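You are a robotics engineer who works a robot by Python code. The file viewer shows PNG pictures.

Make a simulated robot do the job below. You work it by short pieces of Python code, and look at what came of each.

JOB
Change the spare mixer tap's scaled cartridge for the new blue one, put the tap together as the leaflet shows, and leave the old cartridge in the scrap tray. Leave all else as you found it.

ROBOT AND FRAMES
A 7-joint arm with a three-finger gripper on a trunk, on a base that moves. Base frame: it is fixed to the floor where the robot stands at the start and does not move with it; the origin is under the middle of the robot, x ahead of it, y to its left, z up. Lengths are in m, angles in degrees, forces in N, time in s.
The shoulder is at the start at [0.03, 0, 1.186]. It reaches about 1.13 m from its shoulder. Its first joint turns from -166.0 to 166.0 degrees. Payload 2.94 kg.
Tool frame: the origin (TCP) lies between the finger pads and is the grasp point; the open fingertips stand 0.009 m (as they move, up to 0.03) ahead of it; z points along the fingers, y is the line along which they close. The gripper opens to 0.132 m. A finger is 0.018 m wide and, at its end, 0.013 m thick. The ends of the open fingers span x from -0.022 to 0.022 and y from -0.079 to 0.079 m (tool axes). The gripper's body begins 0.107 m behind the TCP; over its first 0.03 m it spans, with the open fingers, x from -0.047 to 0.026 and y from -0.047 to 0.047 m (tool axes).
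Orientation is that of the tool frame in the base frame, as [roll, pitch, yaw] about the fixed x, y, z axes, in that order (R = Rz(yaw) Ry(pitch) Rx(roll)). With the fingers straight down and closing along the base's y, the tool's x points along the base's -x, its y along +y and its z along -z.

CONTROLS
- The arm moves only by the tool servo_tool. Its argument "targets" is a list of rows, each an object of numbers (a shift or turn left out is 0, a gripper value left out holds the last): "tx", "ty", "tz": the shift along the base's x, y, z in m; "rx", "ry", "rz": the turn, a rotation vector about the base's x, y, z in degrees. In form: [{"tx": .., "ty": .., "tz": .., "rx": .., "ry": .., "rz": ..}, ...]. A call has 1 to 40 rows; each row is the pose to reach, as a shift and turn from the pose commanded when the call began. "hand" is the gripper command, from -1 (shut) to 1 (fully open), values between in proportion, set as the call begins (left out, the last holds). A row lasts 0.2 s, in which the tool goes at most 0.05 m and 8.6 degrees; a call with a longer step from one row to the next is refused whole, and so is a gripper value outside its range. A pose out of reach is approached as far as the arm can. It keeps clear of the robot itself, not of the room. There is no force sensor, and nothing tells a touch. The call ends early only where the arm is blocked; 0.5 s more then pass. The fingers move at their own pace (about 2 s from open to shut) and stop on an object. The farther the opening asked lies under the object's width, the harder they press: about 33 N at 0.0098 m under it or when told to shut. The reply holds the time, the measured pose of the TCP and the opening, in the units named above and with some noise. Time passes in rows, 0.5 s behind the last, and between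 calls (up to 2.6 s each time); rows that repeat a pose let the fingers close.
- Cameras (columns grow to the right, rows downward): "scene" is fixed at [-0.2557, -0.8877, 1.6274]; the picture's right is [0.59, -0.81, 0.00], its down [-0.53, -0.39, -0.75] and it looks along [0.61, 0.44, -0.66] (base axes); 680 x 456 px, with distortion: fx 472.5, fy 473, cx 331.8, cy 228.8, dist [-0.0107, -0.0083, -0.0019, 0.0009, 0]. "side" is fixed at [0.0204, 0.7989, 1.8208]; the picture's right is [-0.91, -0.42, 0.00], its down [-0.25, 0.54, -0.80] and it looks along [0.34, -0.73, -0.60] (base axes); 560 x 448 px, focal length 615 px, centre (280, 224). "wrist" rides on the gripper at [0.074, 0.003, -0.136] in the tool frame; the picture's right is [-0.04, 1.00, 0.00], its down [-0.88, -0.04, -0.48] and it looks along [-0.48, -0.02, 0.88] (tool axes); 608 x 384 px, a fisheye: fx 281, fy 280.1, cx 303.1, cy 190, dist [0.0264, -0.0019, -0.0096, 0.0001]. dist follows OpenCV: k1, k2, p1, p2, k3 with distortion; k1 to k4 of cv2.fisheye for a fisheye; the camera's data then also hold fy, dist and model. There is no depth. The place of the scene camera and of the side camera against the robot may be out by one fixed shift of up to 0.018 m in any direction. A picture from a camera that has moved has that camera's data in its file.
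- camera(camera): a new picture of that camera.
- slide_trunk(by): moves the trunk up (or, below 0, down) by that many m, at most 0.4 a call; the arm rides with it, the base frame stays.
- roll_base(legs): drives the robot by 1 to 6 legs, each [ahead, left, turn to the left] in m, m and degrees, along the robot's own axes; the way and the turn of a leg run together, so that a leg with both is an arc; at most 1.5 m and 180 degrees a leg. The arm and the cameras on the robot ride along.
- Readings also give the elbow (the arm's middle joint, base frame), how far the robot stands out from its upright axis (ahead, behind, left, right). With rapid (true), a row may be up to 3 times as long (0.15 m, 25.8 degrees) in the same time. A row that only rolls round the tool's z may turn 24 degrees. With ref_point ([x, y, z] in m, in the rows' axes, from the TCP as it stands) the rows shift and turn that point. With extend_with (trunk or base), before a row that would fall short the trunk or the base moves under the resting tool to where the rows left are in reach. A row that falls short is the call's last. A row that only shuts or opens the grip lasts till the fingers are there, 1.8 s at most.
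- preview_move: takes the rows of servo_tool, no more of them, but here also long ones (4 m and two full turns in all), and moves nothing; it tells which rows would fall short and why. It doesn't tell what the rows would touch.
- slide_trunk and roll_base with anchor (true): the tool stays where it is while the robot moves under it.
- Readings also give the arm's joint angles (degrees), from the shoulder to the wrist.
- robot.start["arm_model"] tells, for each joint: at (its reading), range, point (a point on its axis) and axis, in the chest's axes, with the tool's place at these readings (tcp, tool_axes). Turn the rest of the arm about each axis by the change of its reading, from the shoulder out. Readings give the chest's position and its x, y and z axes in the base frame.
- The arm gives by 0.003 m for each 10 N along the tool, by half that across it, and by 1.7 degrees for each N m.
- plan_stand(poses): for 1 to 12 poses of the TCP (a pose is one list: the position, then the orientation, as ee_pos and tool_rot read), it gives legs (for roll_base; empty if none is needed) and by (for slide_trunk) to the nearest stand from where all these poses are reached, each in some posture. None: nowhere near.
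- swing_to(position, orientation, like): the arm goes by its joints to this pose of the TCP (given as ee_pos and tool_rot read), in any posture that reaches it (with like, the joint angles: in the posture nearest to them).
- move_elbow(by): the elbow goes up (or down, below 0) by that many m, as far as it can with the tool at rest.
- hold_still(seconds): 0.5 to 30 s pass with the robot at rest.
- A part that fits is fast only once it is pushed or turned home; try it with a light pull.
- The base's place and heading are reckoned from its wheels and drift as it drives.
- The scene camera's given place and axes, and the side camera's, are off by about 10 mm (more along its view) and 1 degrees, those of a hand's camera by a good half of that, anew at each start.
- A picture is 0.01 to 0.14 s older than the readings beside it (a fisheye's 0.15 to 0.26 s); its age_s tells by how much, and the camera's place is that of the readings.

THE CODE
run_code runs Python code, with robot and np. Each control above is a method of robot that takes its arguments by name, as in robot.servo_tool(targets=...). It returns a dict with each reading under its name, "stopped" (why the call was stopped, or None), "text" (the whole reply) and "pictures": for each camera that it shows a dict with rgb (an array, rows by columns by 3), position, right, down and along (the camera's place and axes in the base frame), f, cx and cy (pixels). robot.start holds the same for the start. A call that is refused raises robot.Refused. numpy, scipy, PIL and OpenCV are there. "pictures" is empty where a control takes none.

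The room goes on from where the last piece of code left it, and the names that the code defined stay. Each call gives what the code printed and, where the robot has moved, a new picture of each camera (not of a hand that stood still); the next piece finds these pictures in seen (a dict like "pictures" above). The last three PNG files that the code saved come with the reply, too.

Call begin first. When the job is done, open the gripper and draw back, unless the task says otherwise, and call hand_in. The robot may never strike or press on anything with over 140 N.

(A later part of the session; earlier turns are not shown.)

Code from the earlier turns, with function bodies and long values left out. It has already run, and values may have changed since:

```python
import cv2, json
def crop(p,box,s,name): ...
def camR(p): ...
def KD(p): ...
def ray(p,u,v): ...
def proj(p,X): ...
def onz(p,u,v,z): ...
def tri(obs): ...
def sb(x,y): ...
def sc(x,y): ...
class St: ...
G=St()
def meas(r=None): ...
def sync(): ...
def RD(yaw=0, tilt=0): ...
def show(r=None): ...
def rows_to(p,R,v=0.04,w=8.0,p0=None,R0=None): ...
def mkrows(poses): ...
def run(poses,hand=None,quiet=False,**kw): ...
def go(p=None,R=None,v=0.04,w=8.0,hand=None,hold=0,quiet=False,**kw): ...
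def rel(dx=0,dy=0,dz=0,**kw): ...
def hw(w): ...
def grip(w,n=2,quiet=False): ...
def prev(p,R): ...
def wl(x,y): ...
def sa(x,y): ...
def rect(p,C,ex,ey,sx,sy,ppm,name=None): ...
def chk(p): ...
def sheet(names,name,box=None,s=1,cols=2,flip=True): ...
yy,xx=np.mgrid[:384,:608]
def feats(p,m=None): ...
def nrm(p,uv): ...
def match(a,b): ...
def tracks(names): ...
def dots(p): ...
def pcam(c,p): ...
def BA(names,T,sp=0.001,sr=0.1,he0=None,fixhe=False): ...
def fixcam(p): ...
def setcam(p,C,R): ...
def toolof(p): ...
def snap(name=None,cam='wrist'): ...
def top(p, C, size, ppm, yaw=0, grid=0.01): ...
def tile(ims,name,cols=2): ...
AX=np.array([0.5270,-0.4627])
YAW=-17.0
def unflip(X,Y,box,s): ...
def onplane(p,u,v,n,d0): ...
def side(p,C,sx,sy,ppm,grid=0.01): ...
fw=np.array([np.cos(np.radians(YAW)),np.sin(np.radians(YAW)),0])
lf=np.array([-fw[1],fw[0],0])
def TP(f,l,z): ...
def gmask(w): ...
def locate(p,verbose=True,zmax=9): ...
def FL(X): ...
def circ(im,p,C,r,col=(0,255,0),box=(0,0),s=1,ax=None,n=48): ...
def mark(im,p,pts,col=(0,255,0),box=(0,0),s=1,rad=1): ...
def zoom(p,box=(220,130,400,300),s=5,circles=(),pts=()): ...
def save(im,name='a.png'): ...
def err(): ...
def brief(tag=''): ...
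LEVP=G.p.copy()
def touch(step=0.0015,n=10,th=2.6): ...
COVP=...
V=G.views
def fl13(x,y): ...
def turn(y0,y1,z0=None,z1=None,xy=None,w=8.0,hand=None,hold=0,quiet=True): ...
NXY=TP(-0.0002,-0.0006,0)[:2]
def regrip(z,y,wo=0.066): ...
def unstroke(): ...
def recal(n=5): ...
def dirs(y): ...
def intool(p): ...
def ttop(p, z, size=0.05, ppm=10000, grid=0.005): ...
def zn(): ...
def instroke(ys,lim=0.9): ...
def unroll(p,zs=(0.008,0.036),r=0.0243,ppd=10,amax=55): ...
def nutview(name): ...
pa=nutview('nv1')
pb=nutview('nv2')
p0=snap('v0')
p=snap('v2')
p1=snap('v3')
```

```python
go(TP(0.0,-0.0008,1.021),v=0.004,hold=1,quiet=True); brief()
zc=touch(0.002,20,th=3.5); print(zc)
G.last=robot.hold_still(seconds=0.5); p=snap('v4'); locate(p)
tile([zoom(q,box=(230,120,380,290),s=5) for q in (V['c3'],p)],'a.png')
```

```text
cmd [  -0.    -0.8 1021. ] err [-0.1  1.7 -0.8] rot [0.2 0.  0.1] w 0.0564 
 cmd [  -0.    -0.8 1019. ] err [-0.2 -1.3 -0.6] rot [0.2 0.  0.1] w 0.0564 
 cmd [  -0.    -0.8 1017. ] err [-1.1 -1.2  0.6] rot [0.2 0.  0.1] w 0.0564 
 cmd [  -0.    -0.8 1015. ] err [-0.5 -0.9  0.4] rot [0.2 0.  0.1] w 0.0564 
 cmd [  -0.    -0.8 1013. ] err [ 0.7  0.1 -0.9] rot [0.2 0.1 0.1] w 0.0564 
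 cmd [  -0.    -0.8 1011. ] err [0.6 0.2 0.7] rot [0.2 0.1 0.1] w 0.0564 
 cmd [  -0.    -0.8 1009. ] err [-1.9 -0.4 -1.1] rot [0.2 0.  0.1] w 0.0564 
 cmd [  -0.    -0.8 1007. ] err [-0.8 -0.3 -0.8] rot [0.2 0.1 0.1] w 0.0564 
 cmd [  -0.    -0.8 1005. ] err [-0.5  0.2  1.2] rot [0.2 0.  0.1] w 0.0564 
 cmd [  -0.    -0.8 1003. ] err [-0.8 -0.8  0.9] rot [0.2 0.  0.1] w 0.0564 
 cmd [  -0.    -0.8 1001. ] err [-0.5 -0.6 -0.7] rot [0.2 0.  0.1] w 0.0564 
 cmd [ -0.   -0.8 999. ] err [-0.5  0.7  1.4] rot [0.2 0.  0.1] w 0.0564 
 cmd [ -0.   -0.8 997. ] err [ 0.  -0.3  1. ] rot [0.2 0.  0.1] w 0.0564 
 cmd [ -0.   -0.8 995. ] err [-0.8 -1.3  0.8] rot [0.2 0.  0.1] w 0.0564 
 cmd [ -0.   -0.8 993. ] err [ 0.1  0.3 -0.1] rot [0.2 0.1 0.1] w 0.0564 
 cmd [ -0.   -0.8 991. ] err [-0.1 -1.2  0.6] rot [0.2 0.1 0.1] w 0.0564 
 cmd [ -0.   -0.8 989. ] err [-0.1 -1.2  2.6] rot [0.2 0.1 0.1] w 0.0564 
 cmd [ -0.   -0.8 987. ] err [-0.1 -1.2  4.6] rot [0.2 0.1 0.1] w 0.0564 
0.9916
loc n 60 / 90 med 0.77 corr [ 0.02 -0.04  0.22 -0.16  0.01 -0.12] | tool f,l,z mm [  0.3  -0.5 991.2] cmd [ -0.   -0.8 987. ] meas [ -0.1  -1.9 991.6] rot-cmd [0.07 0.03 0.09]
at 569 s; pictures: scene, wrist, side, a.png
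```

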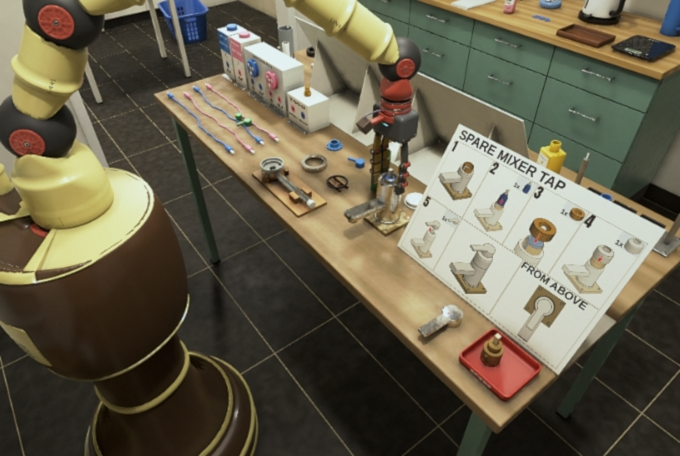

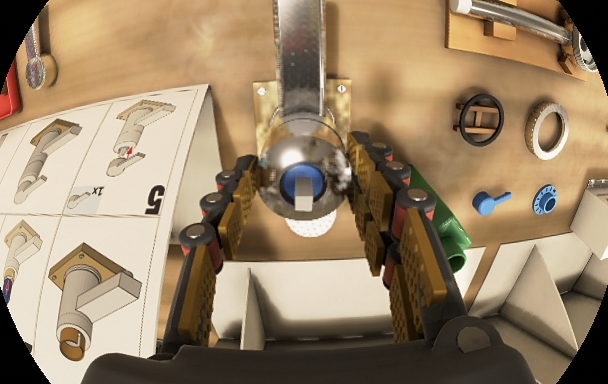

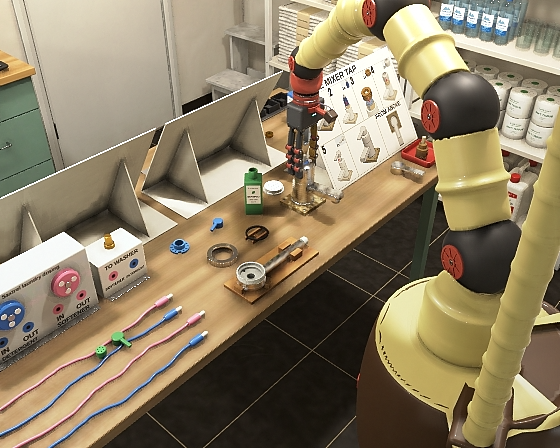

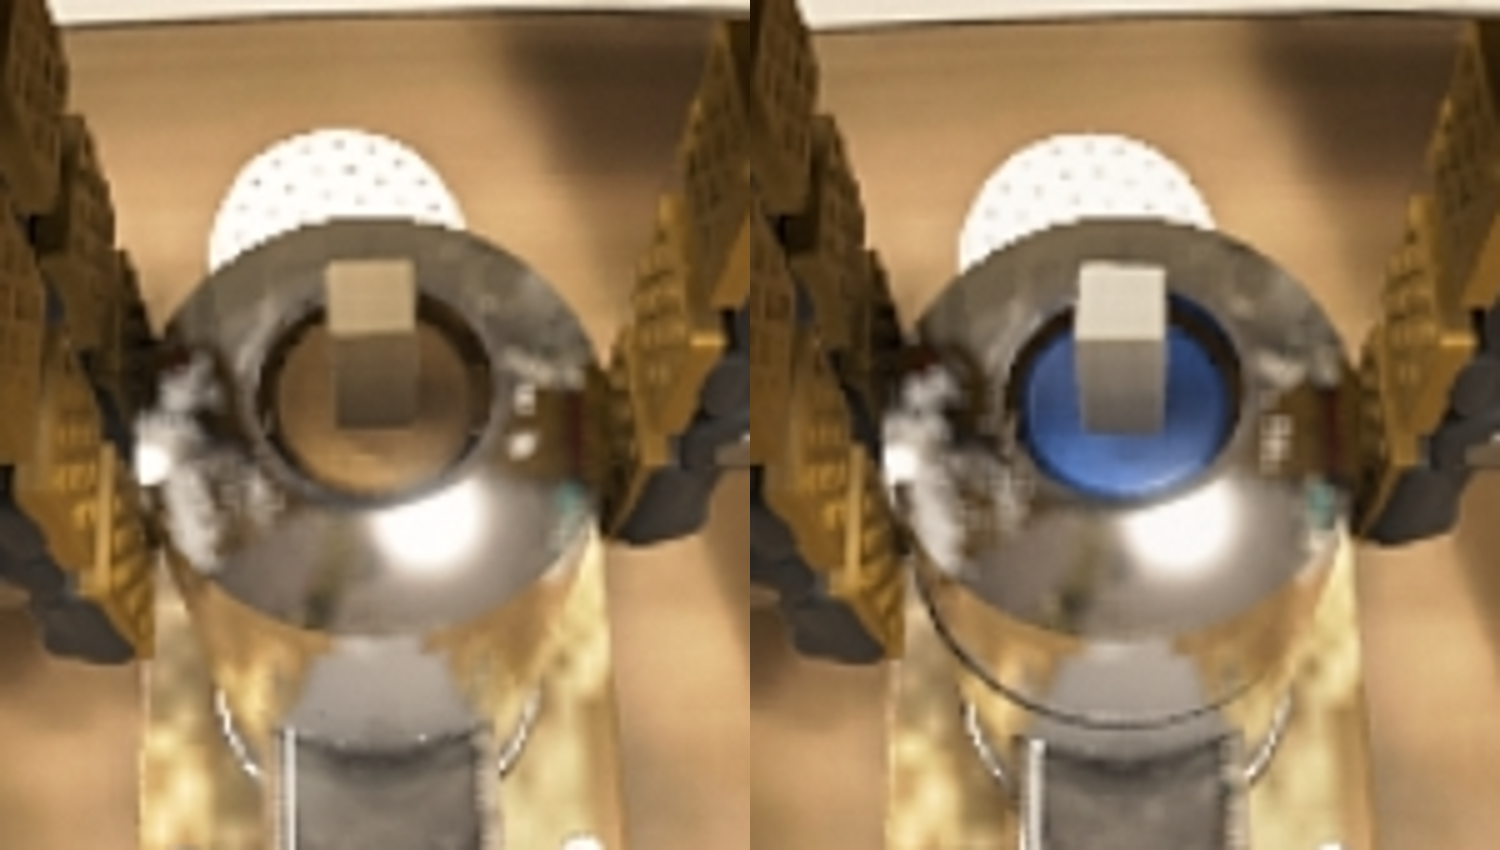

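```python
go([*G.p[:2],0.9928],v=0.003,hold=1,quiet=True); brief()
go(TP(-0.001,0.0001,0.9928),hold=2,quiet=True); brief()
go([*G.p[:2],0.986],v=0.002,hold=3,quiet=True); brief()
p=snap('v5'); locate(p)
tile([zoom(q,box=(230,120,380,290),s=5) for q in (V['c3'],p)],'a.png')
```

```text
cmd [ -0.   -0.8 992.8] err [-1.1  0.6 -0.3] rot [0.2 0.1 0.1] w 0.0564 
 cmd [ -1.    0.1 992.8] err [-0.1 -0.3 -0.3] rot [0.2 0.  0.1] w 0.0564 
 cmd [ -1.    0.1 986. ] err [-0.1 -0.2  6.5] rot [0.1 0.1 0.1] w 0.0564 
loc n 63 / 96 med 0.73 corr [ 0.39  0.62 -0.24 -0.07 -0.04 -0.02] | tool f,l,z mm [ -0.7   0.3 991.4] cmd [ -1.    0.1 986. ] meas [ -1.1  -0.1 992.5] rot-cmd [-0.02 -0.05  0.16]
at 572 s; pictures: scene, wrist, side, a.png
```

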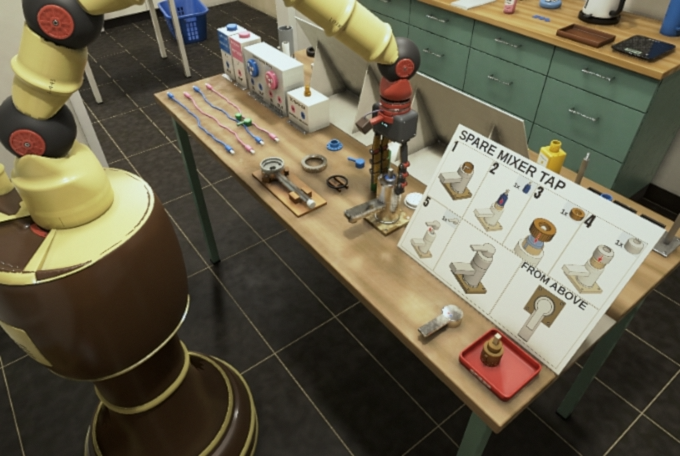

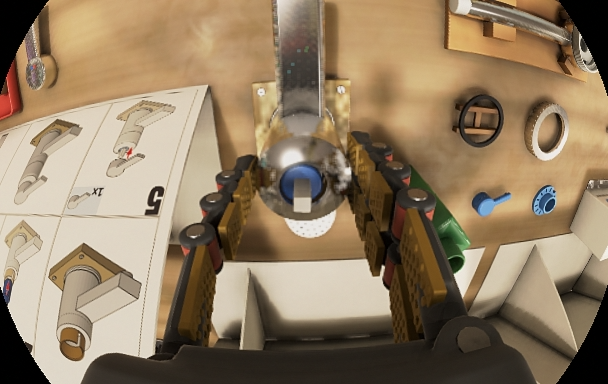

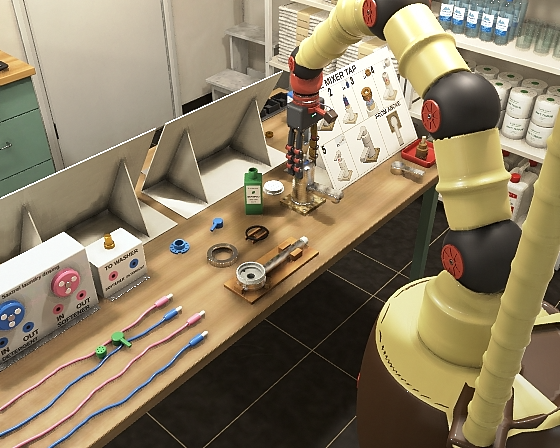

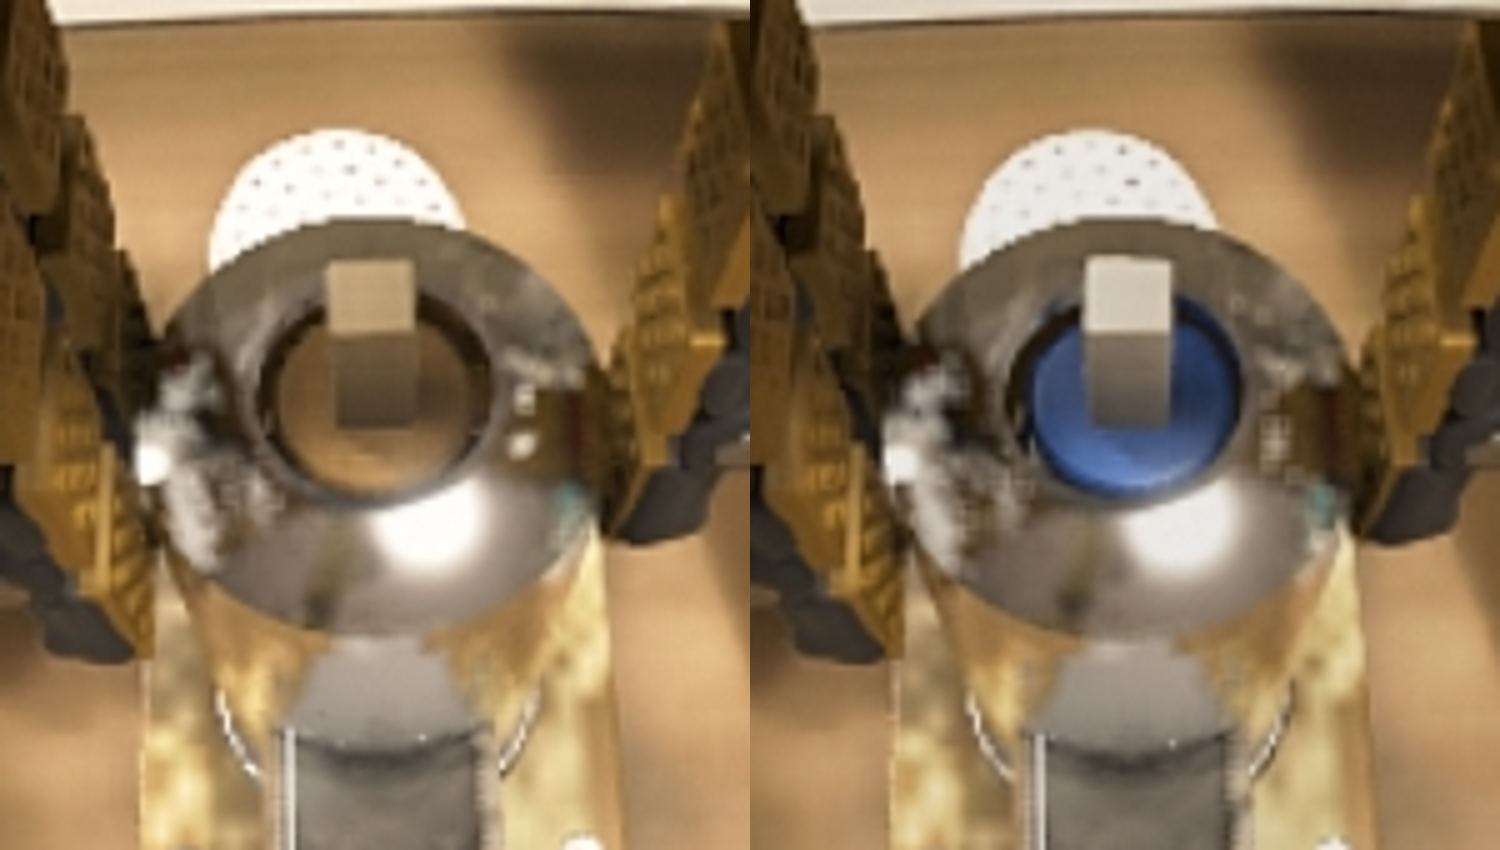

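```python
go([*G.p[:2],0.991],v=0.003,hold=1,quiet=True); brief()
grip(0.078,4,quiet=True); p0=snap('v6'); locate(p0)
go([*G.p[:2],1.05],v=0.012,hold=4,quiet=True); p=snap('v7'); locate(p)
go(TP(0.04,0,1.07),hold=4); p1=snap('v8'); locate(p1)
tile([top(q,TP(0,0,1.006),0.03,16000,YAW,0.005) for q in (V['c2'],V['c0'],V['c1'],p0,p,p1)],'a.png',3)
go(TP(-0.08,-0.06,1.07),quiet=True,hand=hw(0.06))
go([*LEVP[:2],1.0],quiet=True)
go([*LEVP[:2],0.95],v=0.025,hold=3,quiet=True); p0=snap('w0')
go(LEVP+[0,0,0.0005],v=0.012,hold=4); p=snap('w1')
def tlong(p,z,ppm=6000):
    im=rect(intool(p),[0.025,0,z],[0,-1,0],[1,0,0],0.06,0.12,ppm).copy()
    for i in range(-5,6):
        for j in range(-6,17):
            cv2.drawMarker(im,(int(round(0.03*ppm+i*0.005*ppm)),int(round(0.035*ppm+j*0.005*ppm))),(0,255,0) if (i or j) else (255,0,255),cv2.MARKER_CROSS,4 if (i or j) else 15,1)
    return im
tile([tlong(q,0.01) for q in (V['l2'],V['l7'],V['l8'],p)],'b.png',4)
```

```text
cmd [ -1.    0.1 991. ] err [-0.1 -0.2  1.5] rot [0.2 0.2 0.1] w 0.0564 
loc n 58 / 93 med 0.67 corr [ 0.66  0.7  -0.01 -0.09  0.04 -0.04] | tool f,l,z mm [ -0.9   0.9 991.5] cmd [ -1.    0.1 991. ] meas [ -0.8   0.1 991.7] rot-cmd [0.05 0.1  0.14]
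loc n 123 / 153 med 0.46 corr [-0.75 -1.23  0.39 -0.08 -0.01 -0.02] | tool f,l,z mm [  -1.1    0.4 1049.8] cmd [  -1.     0.1 1050. ] meas [  -2.    -0.5 1051.4] rot-cmd [0.14 0.16 0.1 ]
t 578.1 pos [ 0.5669 -0.4739  1.0702] err mm [1.6 0.5 0.2] rot err [0.2 0.1 0.1] w 0.0779 J [41.6, 33.6, 18.0, 66.0, 0.1, 62.4, -24.8] stop None
loc n 115 / 153 med 0.51 corr [ 0.26 -0.03 -1.52 -0.04  0.05 -0.05] | tool f,l,z mm [  41.4    0.5 1070. ] cmd [  40.    0. 1070.] meas [  41.4    1.  1070.2] rot-cmd [0.18 0.15 0.09]
t 585.7 pos [ 0.338  -0.7236  0.891 ] err mm [ 0.6  0.1 -0.5] rot err [ 0.1 -0.   0. ] w 0.0602 J [67.0, 56.1, 17.1, 49.8, 0.0, 56.8, -50.1] stop None
at 586 s; pictures: scene, wrist, side, a.png, b.png
```

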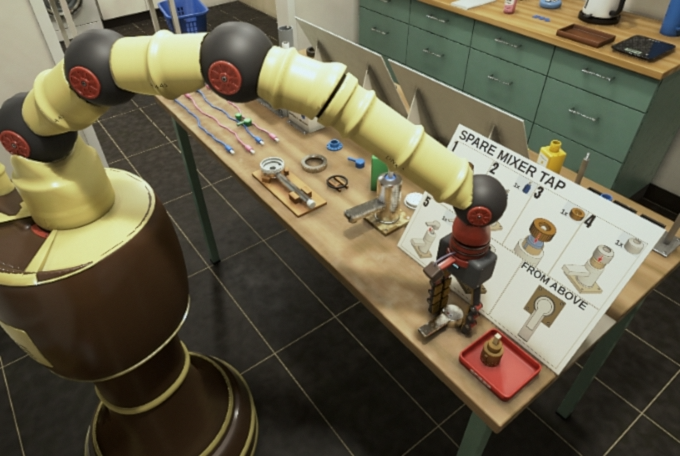

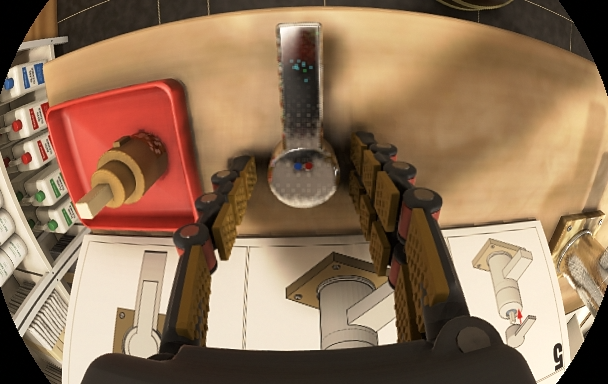

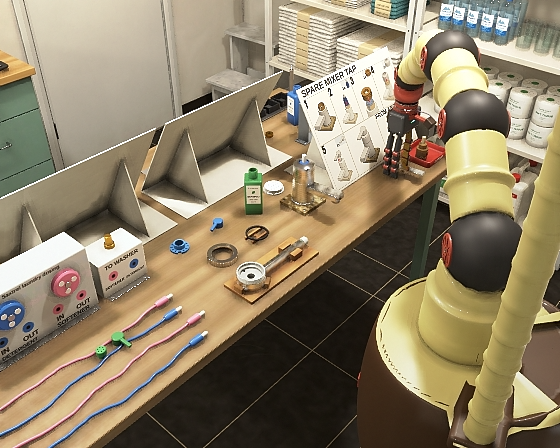

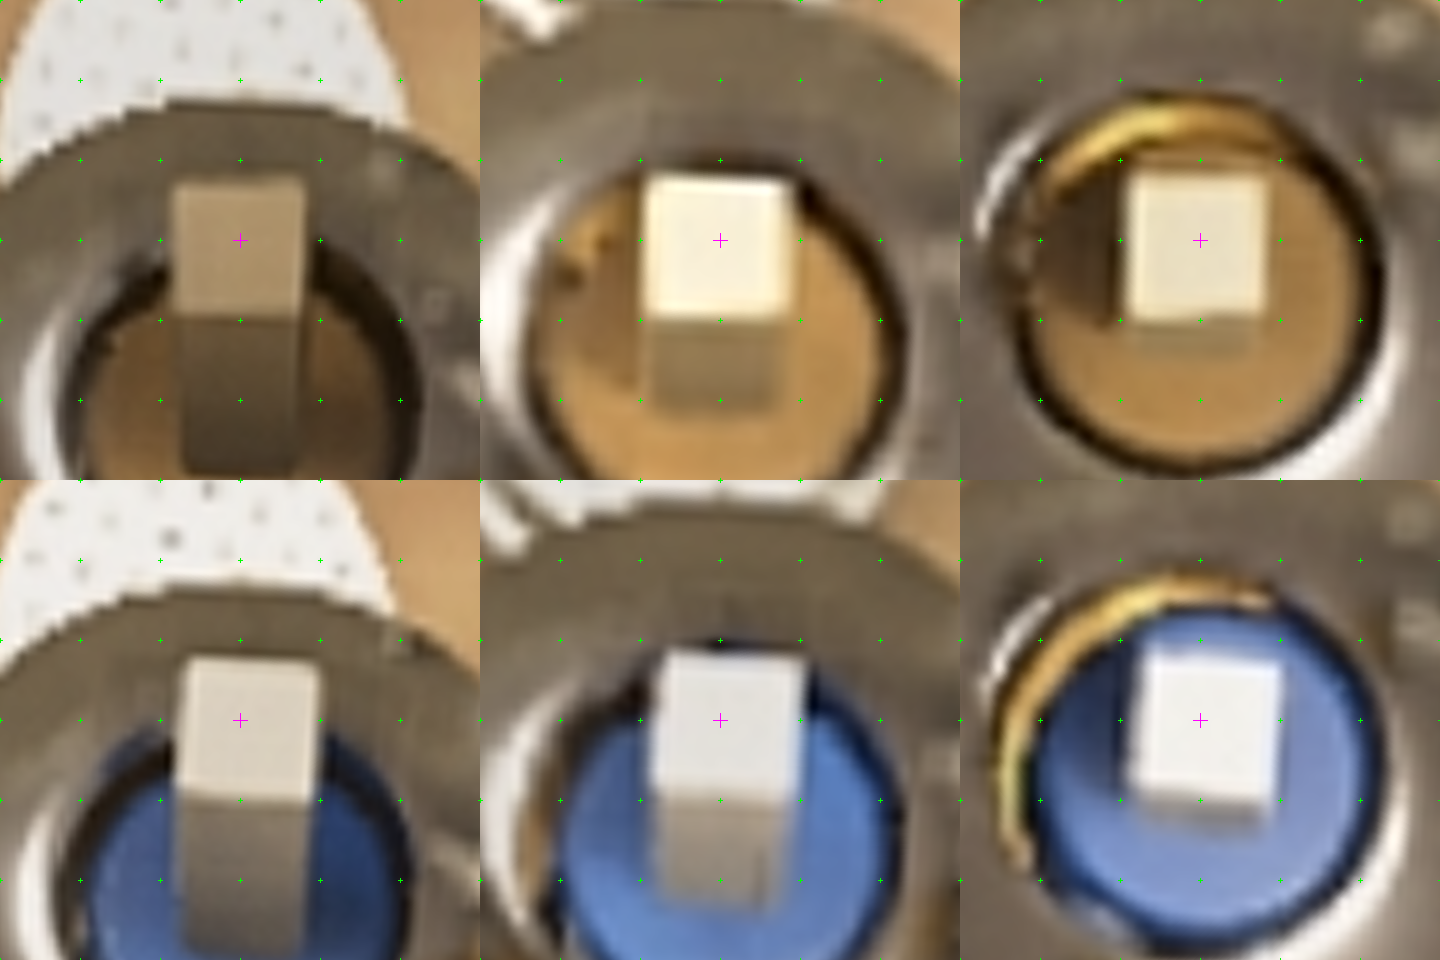

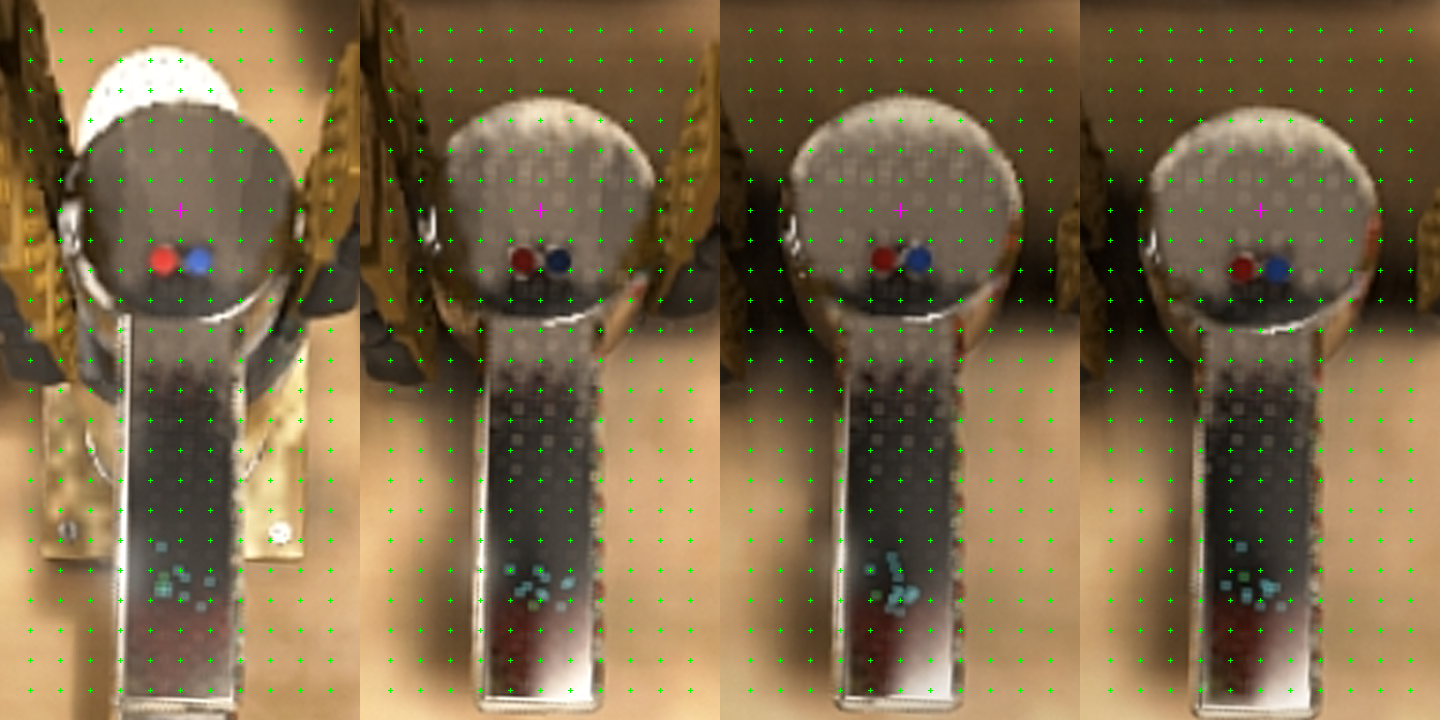

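```python
go(G.p-0.0013*fw,hold=2,quiet=True)
grip(0.046,1,quiet=True); grip(0.025,4,quiet=True); brief()
go(G.p+[0,0,0.02],v=0.005,quiet=True); go([*G.p[:2],1.0],quiet=True); go(TP(-0.105,-0.08,1.075),quiet=True)
go(TP(0,-0.001,1.075),RD(-21),hold=2,quiet=True)
go(TP(0,-0.001,1.047),v=0.006,hold=5); p=snap('w2'); locate(p)
tile([tlong(q,0.01) for q in (V['l2'],V['l3'],V['l4'],p)],'b.png',4)
def dotpos(p,z=0.01):
    a=p['rgb'].astype(float); out=[]; m=np.hypot(xx-303,yy-169)<16
    for sc_ in (a[...,0]-(a[...,1]+a[...,2])/2-np.abs(a[...,1]-a[...,2]), a[...,2]-a[...,0]):
        s=cv2.GaussianBlur(sc_,(0,0),1)*m; v,u=np.unravel_index(s.argmax(),s.shape)
        w=np.clip(sc_-0.4*s.max(),0,None)*(np.hypot(xx-u,yy-v)<5); out.append(onplane(intool(p),(w*xx).sum()/w.sum(),(w*yy).sum()/w.sum(),[0,0,1],z))
    return np.round(1000*np.mean(out,0),2)
for k in ('l2','l3','l4','w2'): print(k,dotpos(V[k]))
```

```text
cmd [-106.3 -305.   891.5] err [ 2.   1.  -1.4] rot [ 0.2  0.  -0. ] w 0.0413 
t 597.9 pos [ 0.5263 -0.4647  1.0476] err mm [-0.4 -1.   0.6] rot err [0.2 0.3 0.2] w 0.0413 J [43.2, 28.5, 22.4, 72.4, 0.1, 56.8, -22.6] stop None
loc n 115 / 154 med 0.51 corr [-0.08  1.38 -1.09 -0.03  0.01  0.13] | tool f,l,z mm [   0.1   -1.1 1047.2] cmd [  -0.   -1. 1047.] meas [  -0.1   -2.1 1047.6] rot-cmd [0.16 0.22 0.31]
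l2 [ 8.46 -0.07 10.  ]
l3 [ 8.47 -0.08 10.  ]
l4 [ 8.46 -0.07 10.  ]
w2 [ 9.14  0.02 10.  ]
at 598 s; pictures: scene, wrist, side, b.png
```

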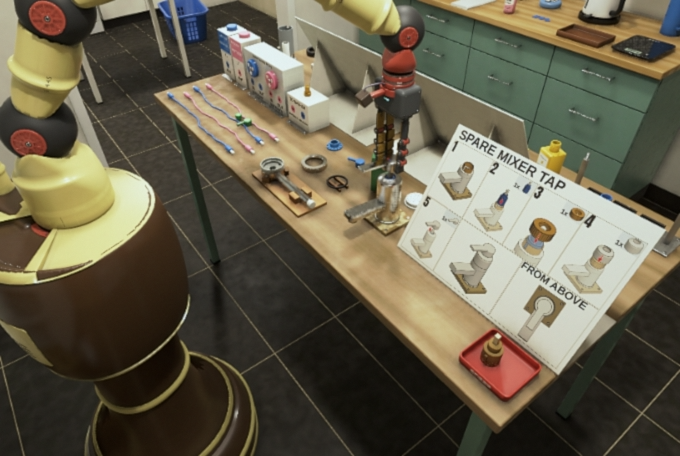

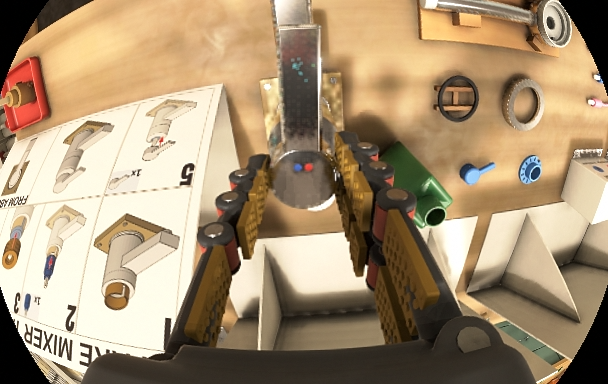

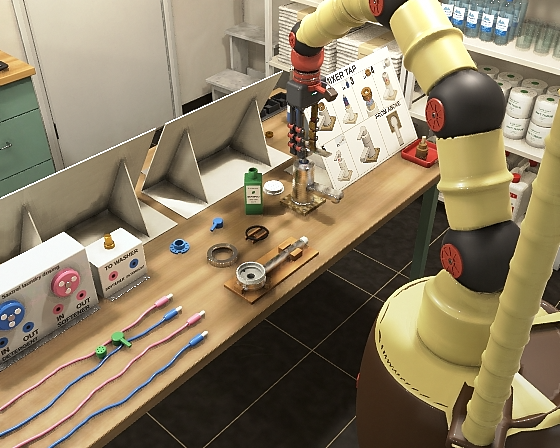

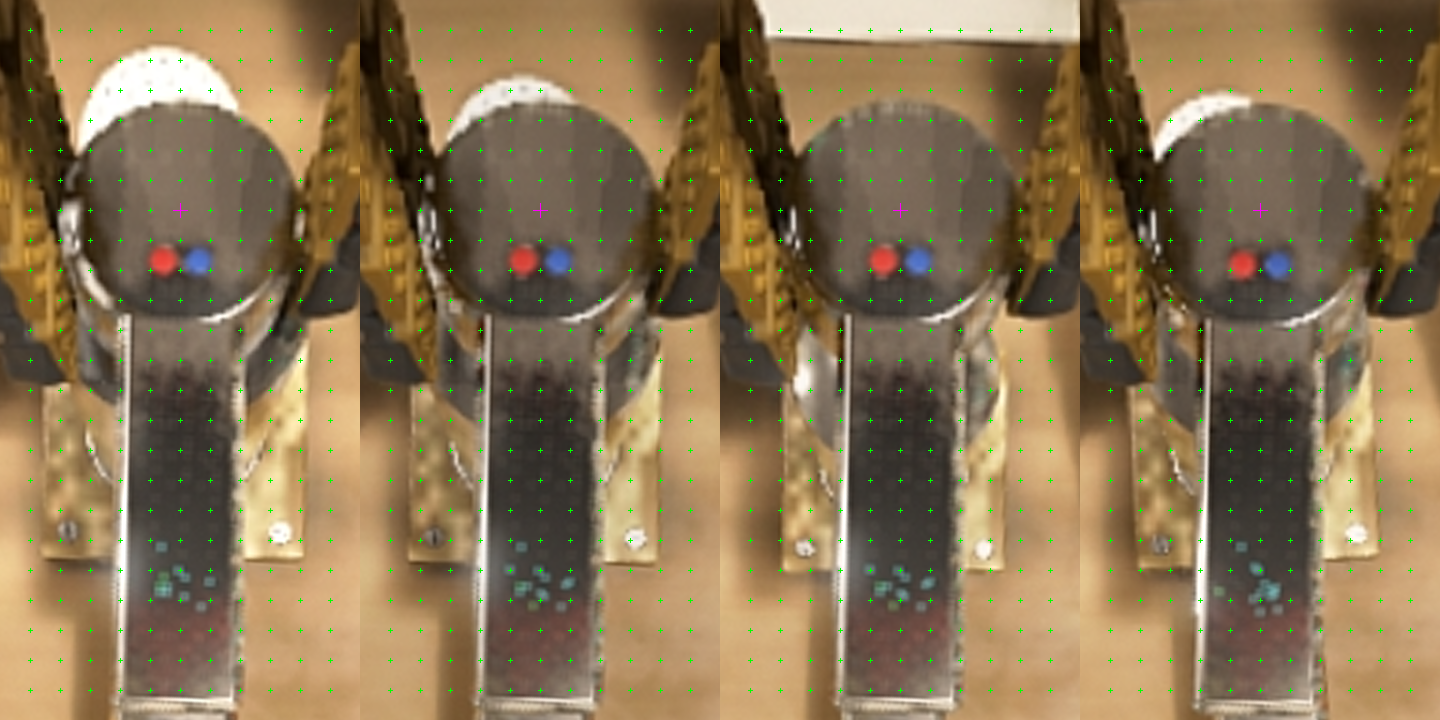

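```python
go(TP(0.0003,-0.0003,1.044),RD(-21.2),v=0.003,hold=4,quiet=True); p=snap('w3'); locate(p)
zc=touch(0.0015,18,th=3.0); print(zc)
G.last=robot.hold_still(seconds=0.5); p=snap('w4'); locate(p); print(dotpos(p))
crop(robot.camera(camera='scene')['pictures']['scene'],(330,130,430,240),8,'a.png')
```

```text
loc n 118 / 149 med 0.49 corr [ 0.34  0.88  0.56  0.01 -0.01  0.04] | tool f,l,z mm [  -0.4   -0.1 1043.8] cmd [   0.3   -0.3 1044. ] meas [   0.3   -1.5 1042.9] rot-cmd [0.2  0.21 0.01]
 cmd [   0.3   -0.3 1042.5] err [ 0.4 -0.9 -0.7] rot [ 0.2  0.2 -0. ] w 0.0413 
 cmd [   0.3   -0.3 1041. ] err [ 0.1 -0.3 -0.2] rot [ 0.2  0.2 -0. ] w 0.0413 
 cmd [   0.3   -0.3 1039.5] err [-1.1 -1.  -0.3] rot [0.1 0.2 0. ] w 0.0413 
 cmd [   0.3   -0.3 1038. ] err [ 0.2 -0.3 -0.3] rot [ 0.4  0.3 -0.1] w 0.0413 
 cmd [   0.3   -0.3 1036.5] err [-0.3  0.1  0.4] rot [0.1 0.3 0. ] w 0.0413 
 cmd [   0.3   -0.3 1035. ] err [ 0.8  0.2 -0.7] rot [0.1 0.3 0.2] w 0.0413 
 cmd [   0.3   -0.3 1033.5] err [ 0.2 -0.3 -0.1] rot [0.1 0.3 0.2] w 0.0413 
 cmd [   0.3   -0.3 1032. ] err [ 0.4 -0.9 -0.5] rot [0.2 0.2 0.2] w 0.0413 
 cmd [   0.3   -0.3 1030.5] err [ 1.5 -0.8  1. ] rot [ 0.1  0.4 -0.1] w 0.0413 
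 cmd [   0.3   -0.3 1029. ] err [1.  0.2 0. ] rot [ 0.2  0.2 -0.1] w 0.0413 
 cmd [   0.3   -0.3 1027.5] err [ 0.4  0.1 -0.4] rot [ 0.2  0.2 -0.1] w 0.0413 
 cmd [   0.3   -0.3 1026. ] err [ 1.3  0.8 -0.2] rot [ 0.2  0.3 -0.1] w 0.0413 
 cmd [   0.3   -0.3 1024.5] err [-0.1  0.  -0.2] rot [ 0.2  0.2 -0. ] w 0.0413 
 cmd [   0.3   -0.3 1023. ] err [-0.7 -0.   1.5] rot [ 0.2  0.2 -0. ] w 0.0413 
 cmd [   0.3   -0.3 1021.5] err [-0.8  0.   3.2] rot [ 0.2  0.2 -0. ] w 0.0413 
1.0247
loc n 96 / 125 med 0.51 corr [-0.38  1.07  0.63  0.02  0.05  0.  ] | tool f,l,z mm [   0.4    0.4 1023.9] cmd [   0.3   -0.3 1021.5] meas [  -0.5   -0.3 1024.7] rot-cmd [0.09 0.24 0.  ]
[ 9.18  0.03 10.  ]
at 608 s; pictures: scene, wrist, side, a.png
```

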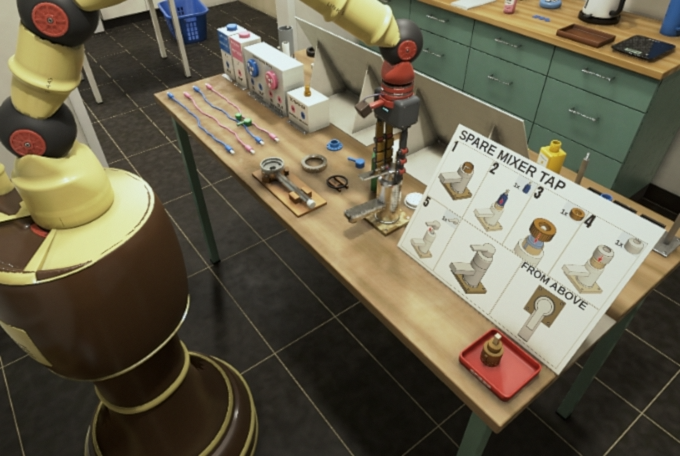

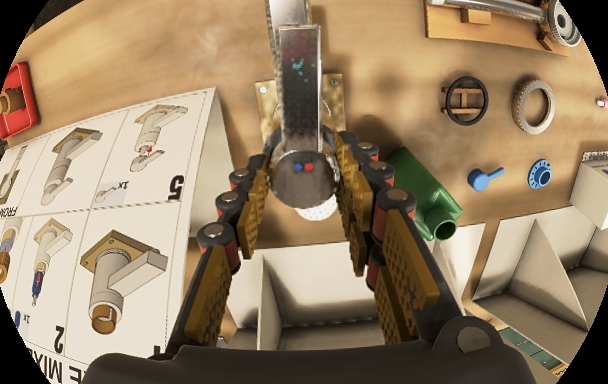

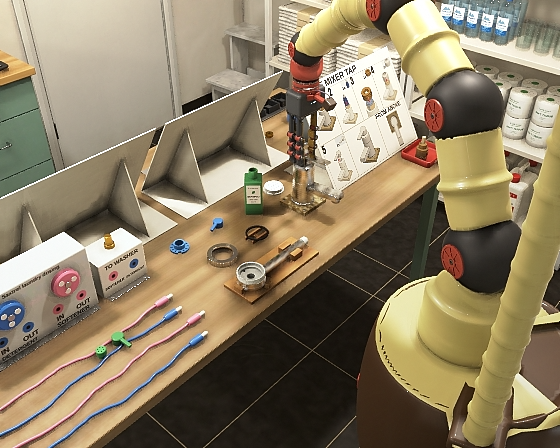

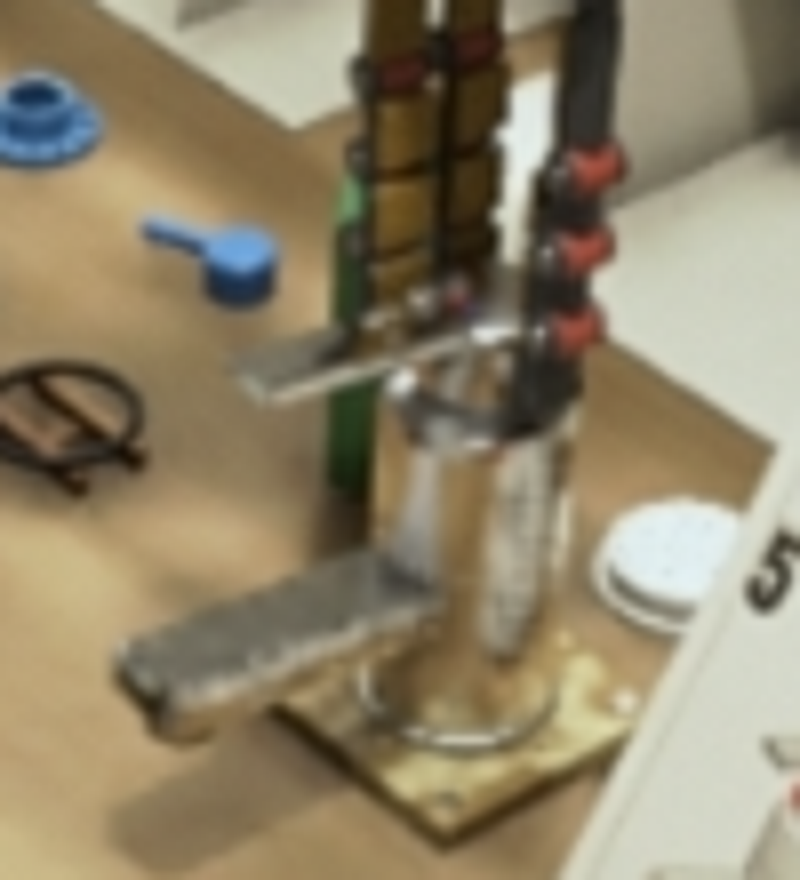

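```python
for i in range(4):
    rel(dz=-0.0014,quiet=True,hold=1); brief('press')
zm=meas()[0][2]; print(zm)
go([*G.p[:2],1.024],v=0.003,hold=1,quiet=True); brief('neutral'); print(meas()[0][2])
for z in (1.025,1.0262):
    go([*G.p[:2],z],hold=2,quiet=True); brief('pull'); print(meas()[0][2])
go([*G.p[:2],1.0235],hold=2,quiet=True); brief('neutral'); print(meas()[0][2])
p=snap('w5'); locate(p); print(dotpos(p))
```

```text
press cmd [   0.3   -0.3 1020.1] err [-0.8  0.   4.6] rot [ 0.2  0.2 -0. ] w 0.0413 
press cmd [   0.3   -0.3 1018.7] err [-0.8  0.   6. ] rot [ 0.2  0.2 -0. ] w 0.0413 
press cmd [   0.3   -0.3 1017.3] err [-0.8  0.   7.4] rot [ 0.2  0.2 -0. ] w 0.0413 
press cmd [   0.3   -0.3 1015.9] err [-0.8  0.   8.8] rot [ 0.2  0.2 -0. ] w 0.0413 
1.0247
neutral cmd [   0.3   -0.3 1024. ] err [-0.9  0.1  0.8] rot [ 0.1  0.3 -0.1] w 0.0413 
1.0248
pull cmd [   0.3   -0.3 1025. ] err [-0.9  0.1 -0.2] rot [ 0.1  0.3 -0.1] w 0.0413 
1.0248
pull cmd [   0.3   -0.3 1026.2] err [-0.9  0.1 -1.4] rot [ 0.3  0.2 -0. ] w 0.0413 
1.0248
neutral cmd [   0.3   -0.3 1023.5] err [-0.9  0.1  1.3] rot [ 0.3  0.2 -0. ] w 0.0413 
1.0248
loc n 89 / 125 med 0.64 corr [-0.53  1.18  0.62 -0.02  0.01  0.01] | tool f,l,z mm [   0.3    0.5 1024.1] cmd [   0.3   -0.3 1023.5] meas [  -0.6   -0.2 1024.8] rot-cmd [0.02 0.23 0.01]
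[ 9.18 -0.   10.  ]
at 613 s; pictures: scene, wrist, side
```

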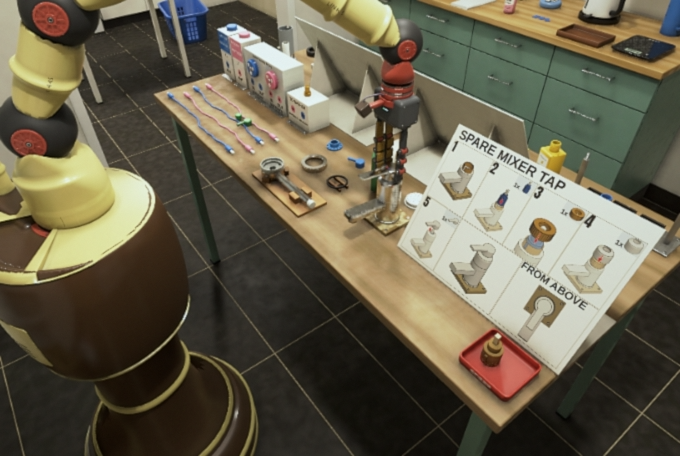

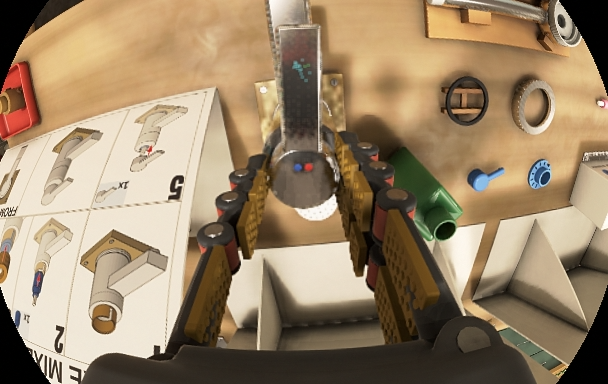

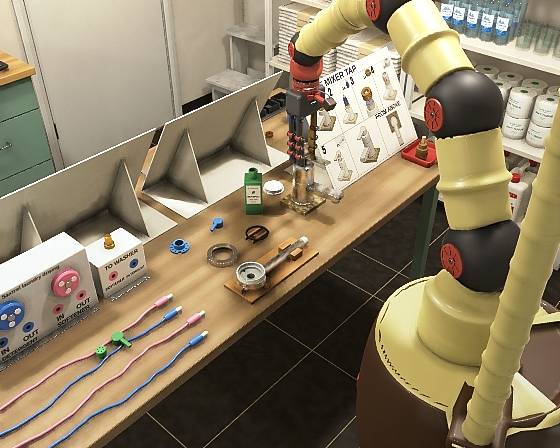

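```python
G.yaw=-21.2
for y in (-20.5,-19.8,-19.1,-18.4,-17.7,-17.0):
    turn(G.yaw,y,hold=2); e=[err()[1][2]]
    for j in range(2):
        G.last=robot.hold_still(seconds=0.5); e.append(err()[1][2])
    brief(y); print(e)
    if np.mean(e)<-0.4: break
p=snap('w6'); locate(p)
tile([tlong(q,0.01) for q in (V['l2'],V['w5'],p)],'b.png',3)
```

```text
-20.5 cmd [   0.3   -0.3 1023.5] err [-0.9  0.1  1.3] rot [ 0.3  0.2 -0.7] w 0.0413 
[np.float64(-0.7), np.float64(-0.7), np.float64(-0.7)]
loc n 95 / 132 med 0.57 corr [-0.56  1.47  0.65 -0.05 -0.01 -0.  ] | tool f,l,z mm [   0.2    0.7 1024.2] cmd [   0.3   -0.3 1023.5] meas [  -0.6   -0.2 1024.8] rot-cmd [-0.03  0.21 -0.65]
at 615 s; pictures: scene, wrist, side, b.png
```

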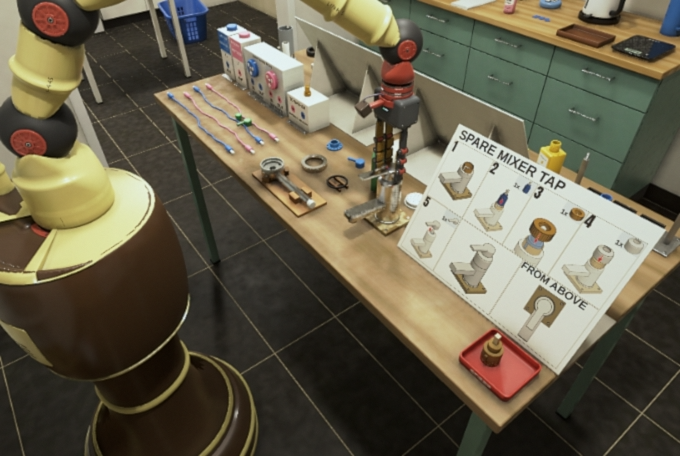

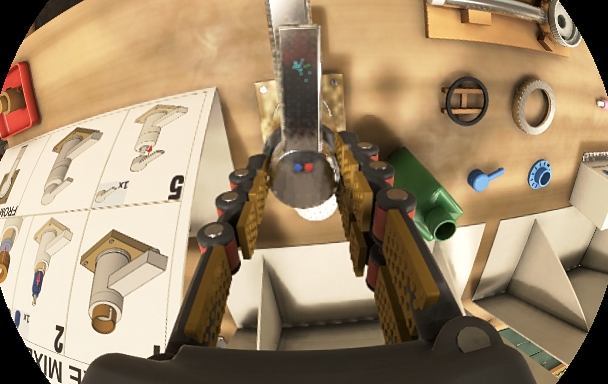

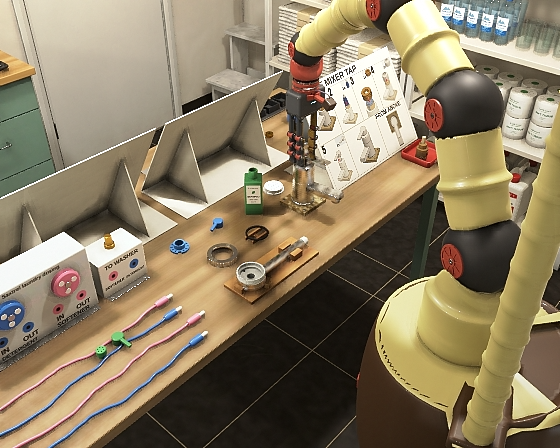

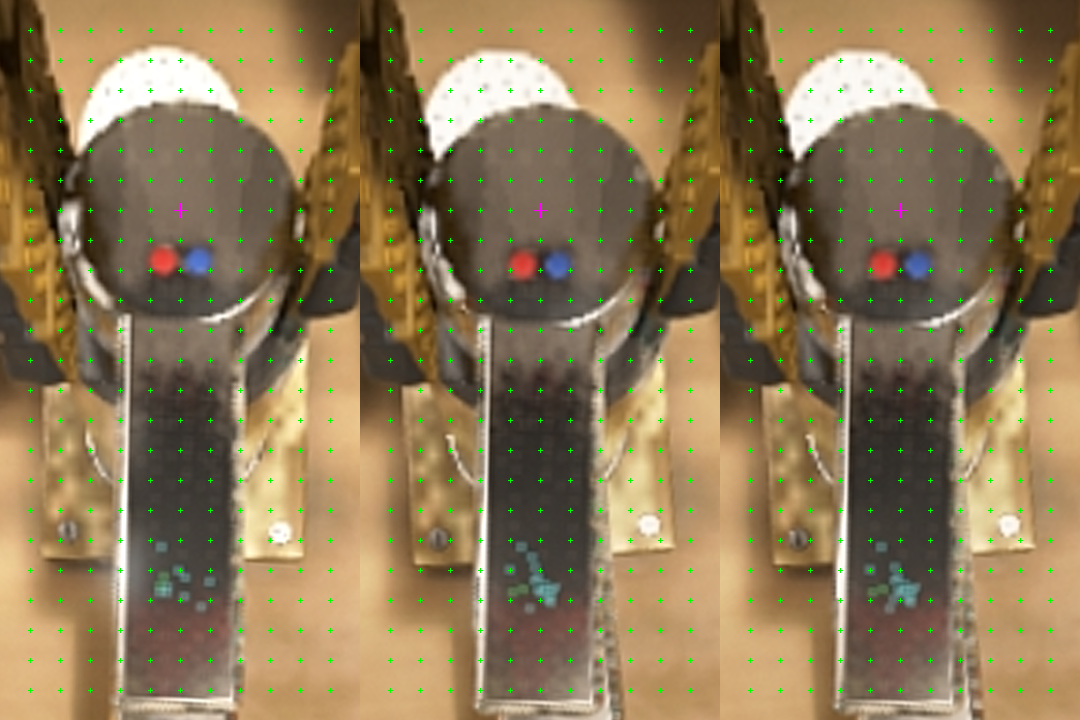

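```python
turn(G.yaw,-21.2,hold=2); brief()
go([*G.p[:2],1.019],v=0.002,hold=1,quiet=True); brief('press'); go([*G.p[:2],1.0235],v=0.003,hold=1,quiet=True); brief()
grip(0.066,4,quiet=True)
go([*G.p[:2],1.06],v=0.01,quiet=True)
go(TP(0,0.0006,1.06),RD(YAW),hold=4,hand=hw(0.062)); p=snap('f0'); locate(p)
go(TP(0,0,1.10),quiet=True); grip(0.132,4,quiet=True)
go([0.44,-0.41,1.09],RD(-55,40),quiet=True)
go([0.44,-0.41,1.07],RD(-55,40),hold=5); p1=snap('f1'); locate(p1); locate(V['s2'])
tile([top(q,TP(-0.03,0,1.0135),0.14,5000,YAW) for q in (V['l0'],p)],'a.png')
tile([side(q,[*AX,0.96],0.14,0.15,5500) for q in (V['s2'],p1)],'b.png')
```

```text
cmd [   0.3   -0.3 1023.5] err [-0.9  0.1  1.3] rot [ 0.2  0.2 -0. ] w 0.0413 
press cmd [   0.3   -0.3 1019. ] err [-0.9  0.1  5.8] rot [ 0.2  0.3 -0. ] w 0.0413 
 cmd [   0.3   -0.3 1023.5] err [-0.9  0.1  1.3] rot [ 0.2  0.3 -0. ] w 0.0413 
t 621.3 pos [ 0.5265 -0.4613  1.0604] err mm [-0.7  0.8  0.4] rot err [ 0.2  0.1 -0. ] w 0.0618 J [43.0, 27.7, 22.0, 72.4, 0.2, 57.9, -26.0] stop None
loc n 123 / 152 med 0.4 corr [ 0.39  0.55 -0.67 -0.03  0.03 -0.04] | tool f,l,z mm [   0.3    1.6 1059.2] cmd [   0.     0.6 1060. ] meas [  -0.9    1.2 1060.4] rot-cmd [ 0.25  0.11 -0.09]
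t 629.0 pos [ 0.4406 -0.4083  1.0695] err mm [ 0.6  1.7 -0.5] rot err [0.2 0.1 0. ] w 0.1315 J [40.8, -25.4, 68.2, 92.1, -56.2, 10.8, 66.7] stop None
loc n 58 / 81 med 0.63 corr [-2.18  1.57  0.35 -0.01  0.01  0.04] | tool f,l,z mm [ -99.    28.1 1069.3] cmd [ -98.6   25.  1070. ] meas [ -98.5   26.8 1069.5] rot-cmd [0.09 0.17 0.17]
loc n 60 / 83 med 0.69 corr [-1.69  1.74 -0.16 -0.04  0.02  0.12] | tool f,l,z mm [-100.3   26.8 1069.9] cmd [ -98.6   25.  1070. ] meas [ -99.5   24.1 1070.1] rot-cmd [-0.13  0.29  0.27]
at 629 s; pictures: scene, wrist, side, a.png, b.png
```

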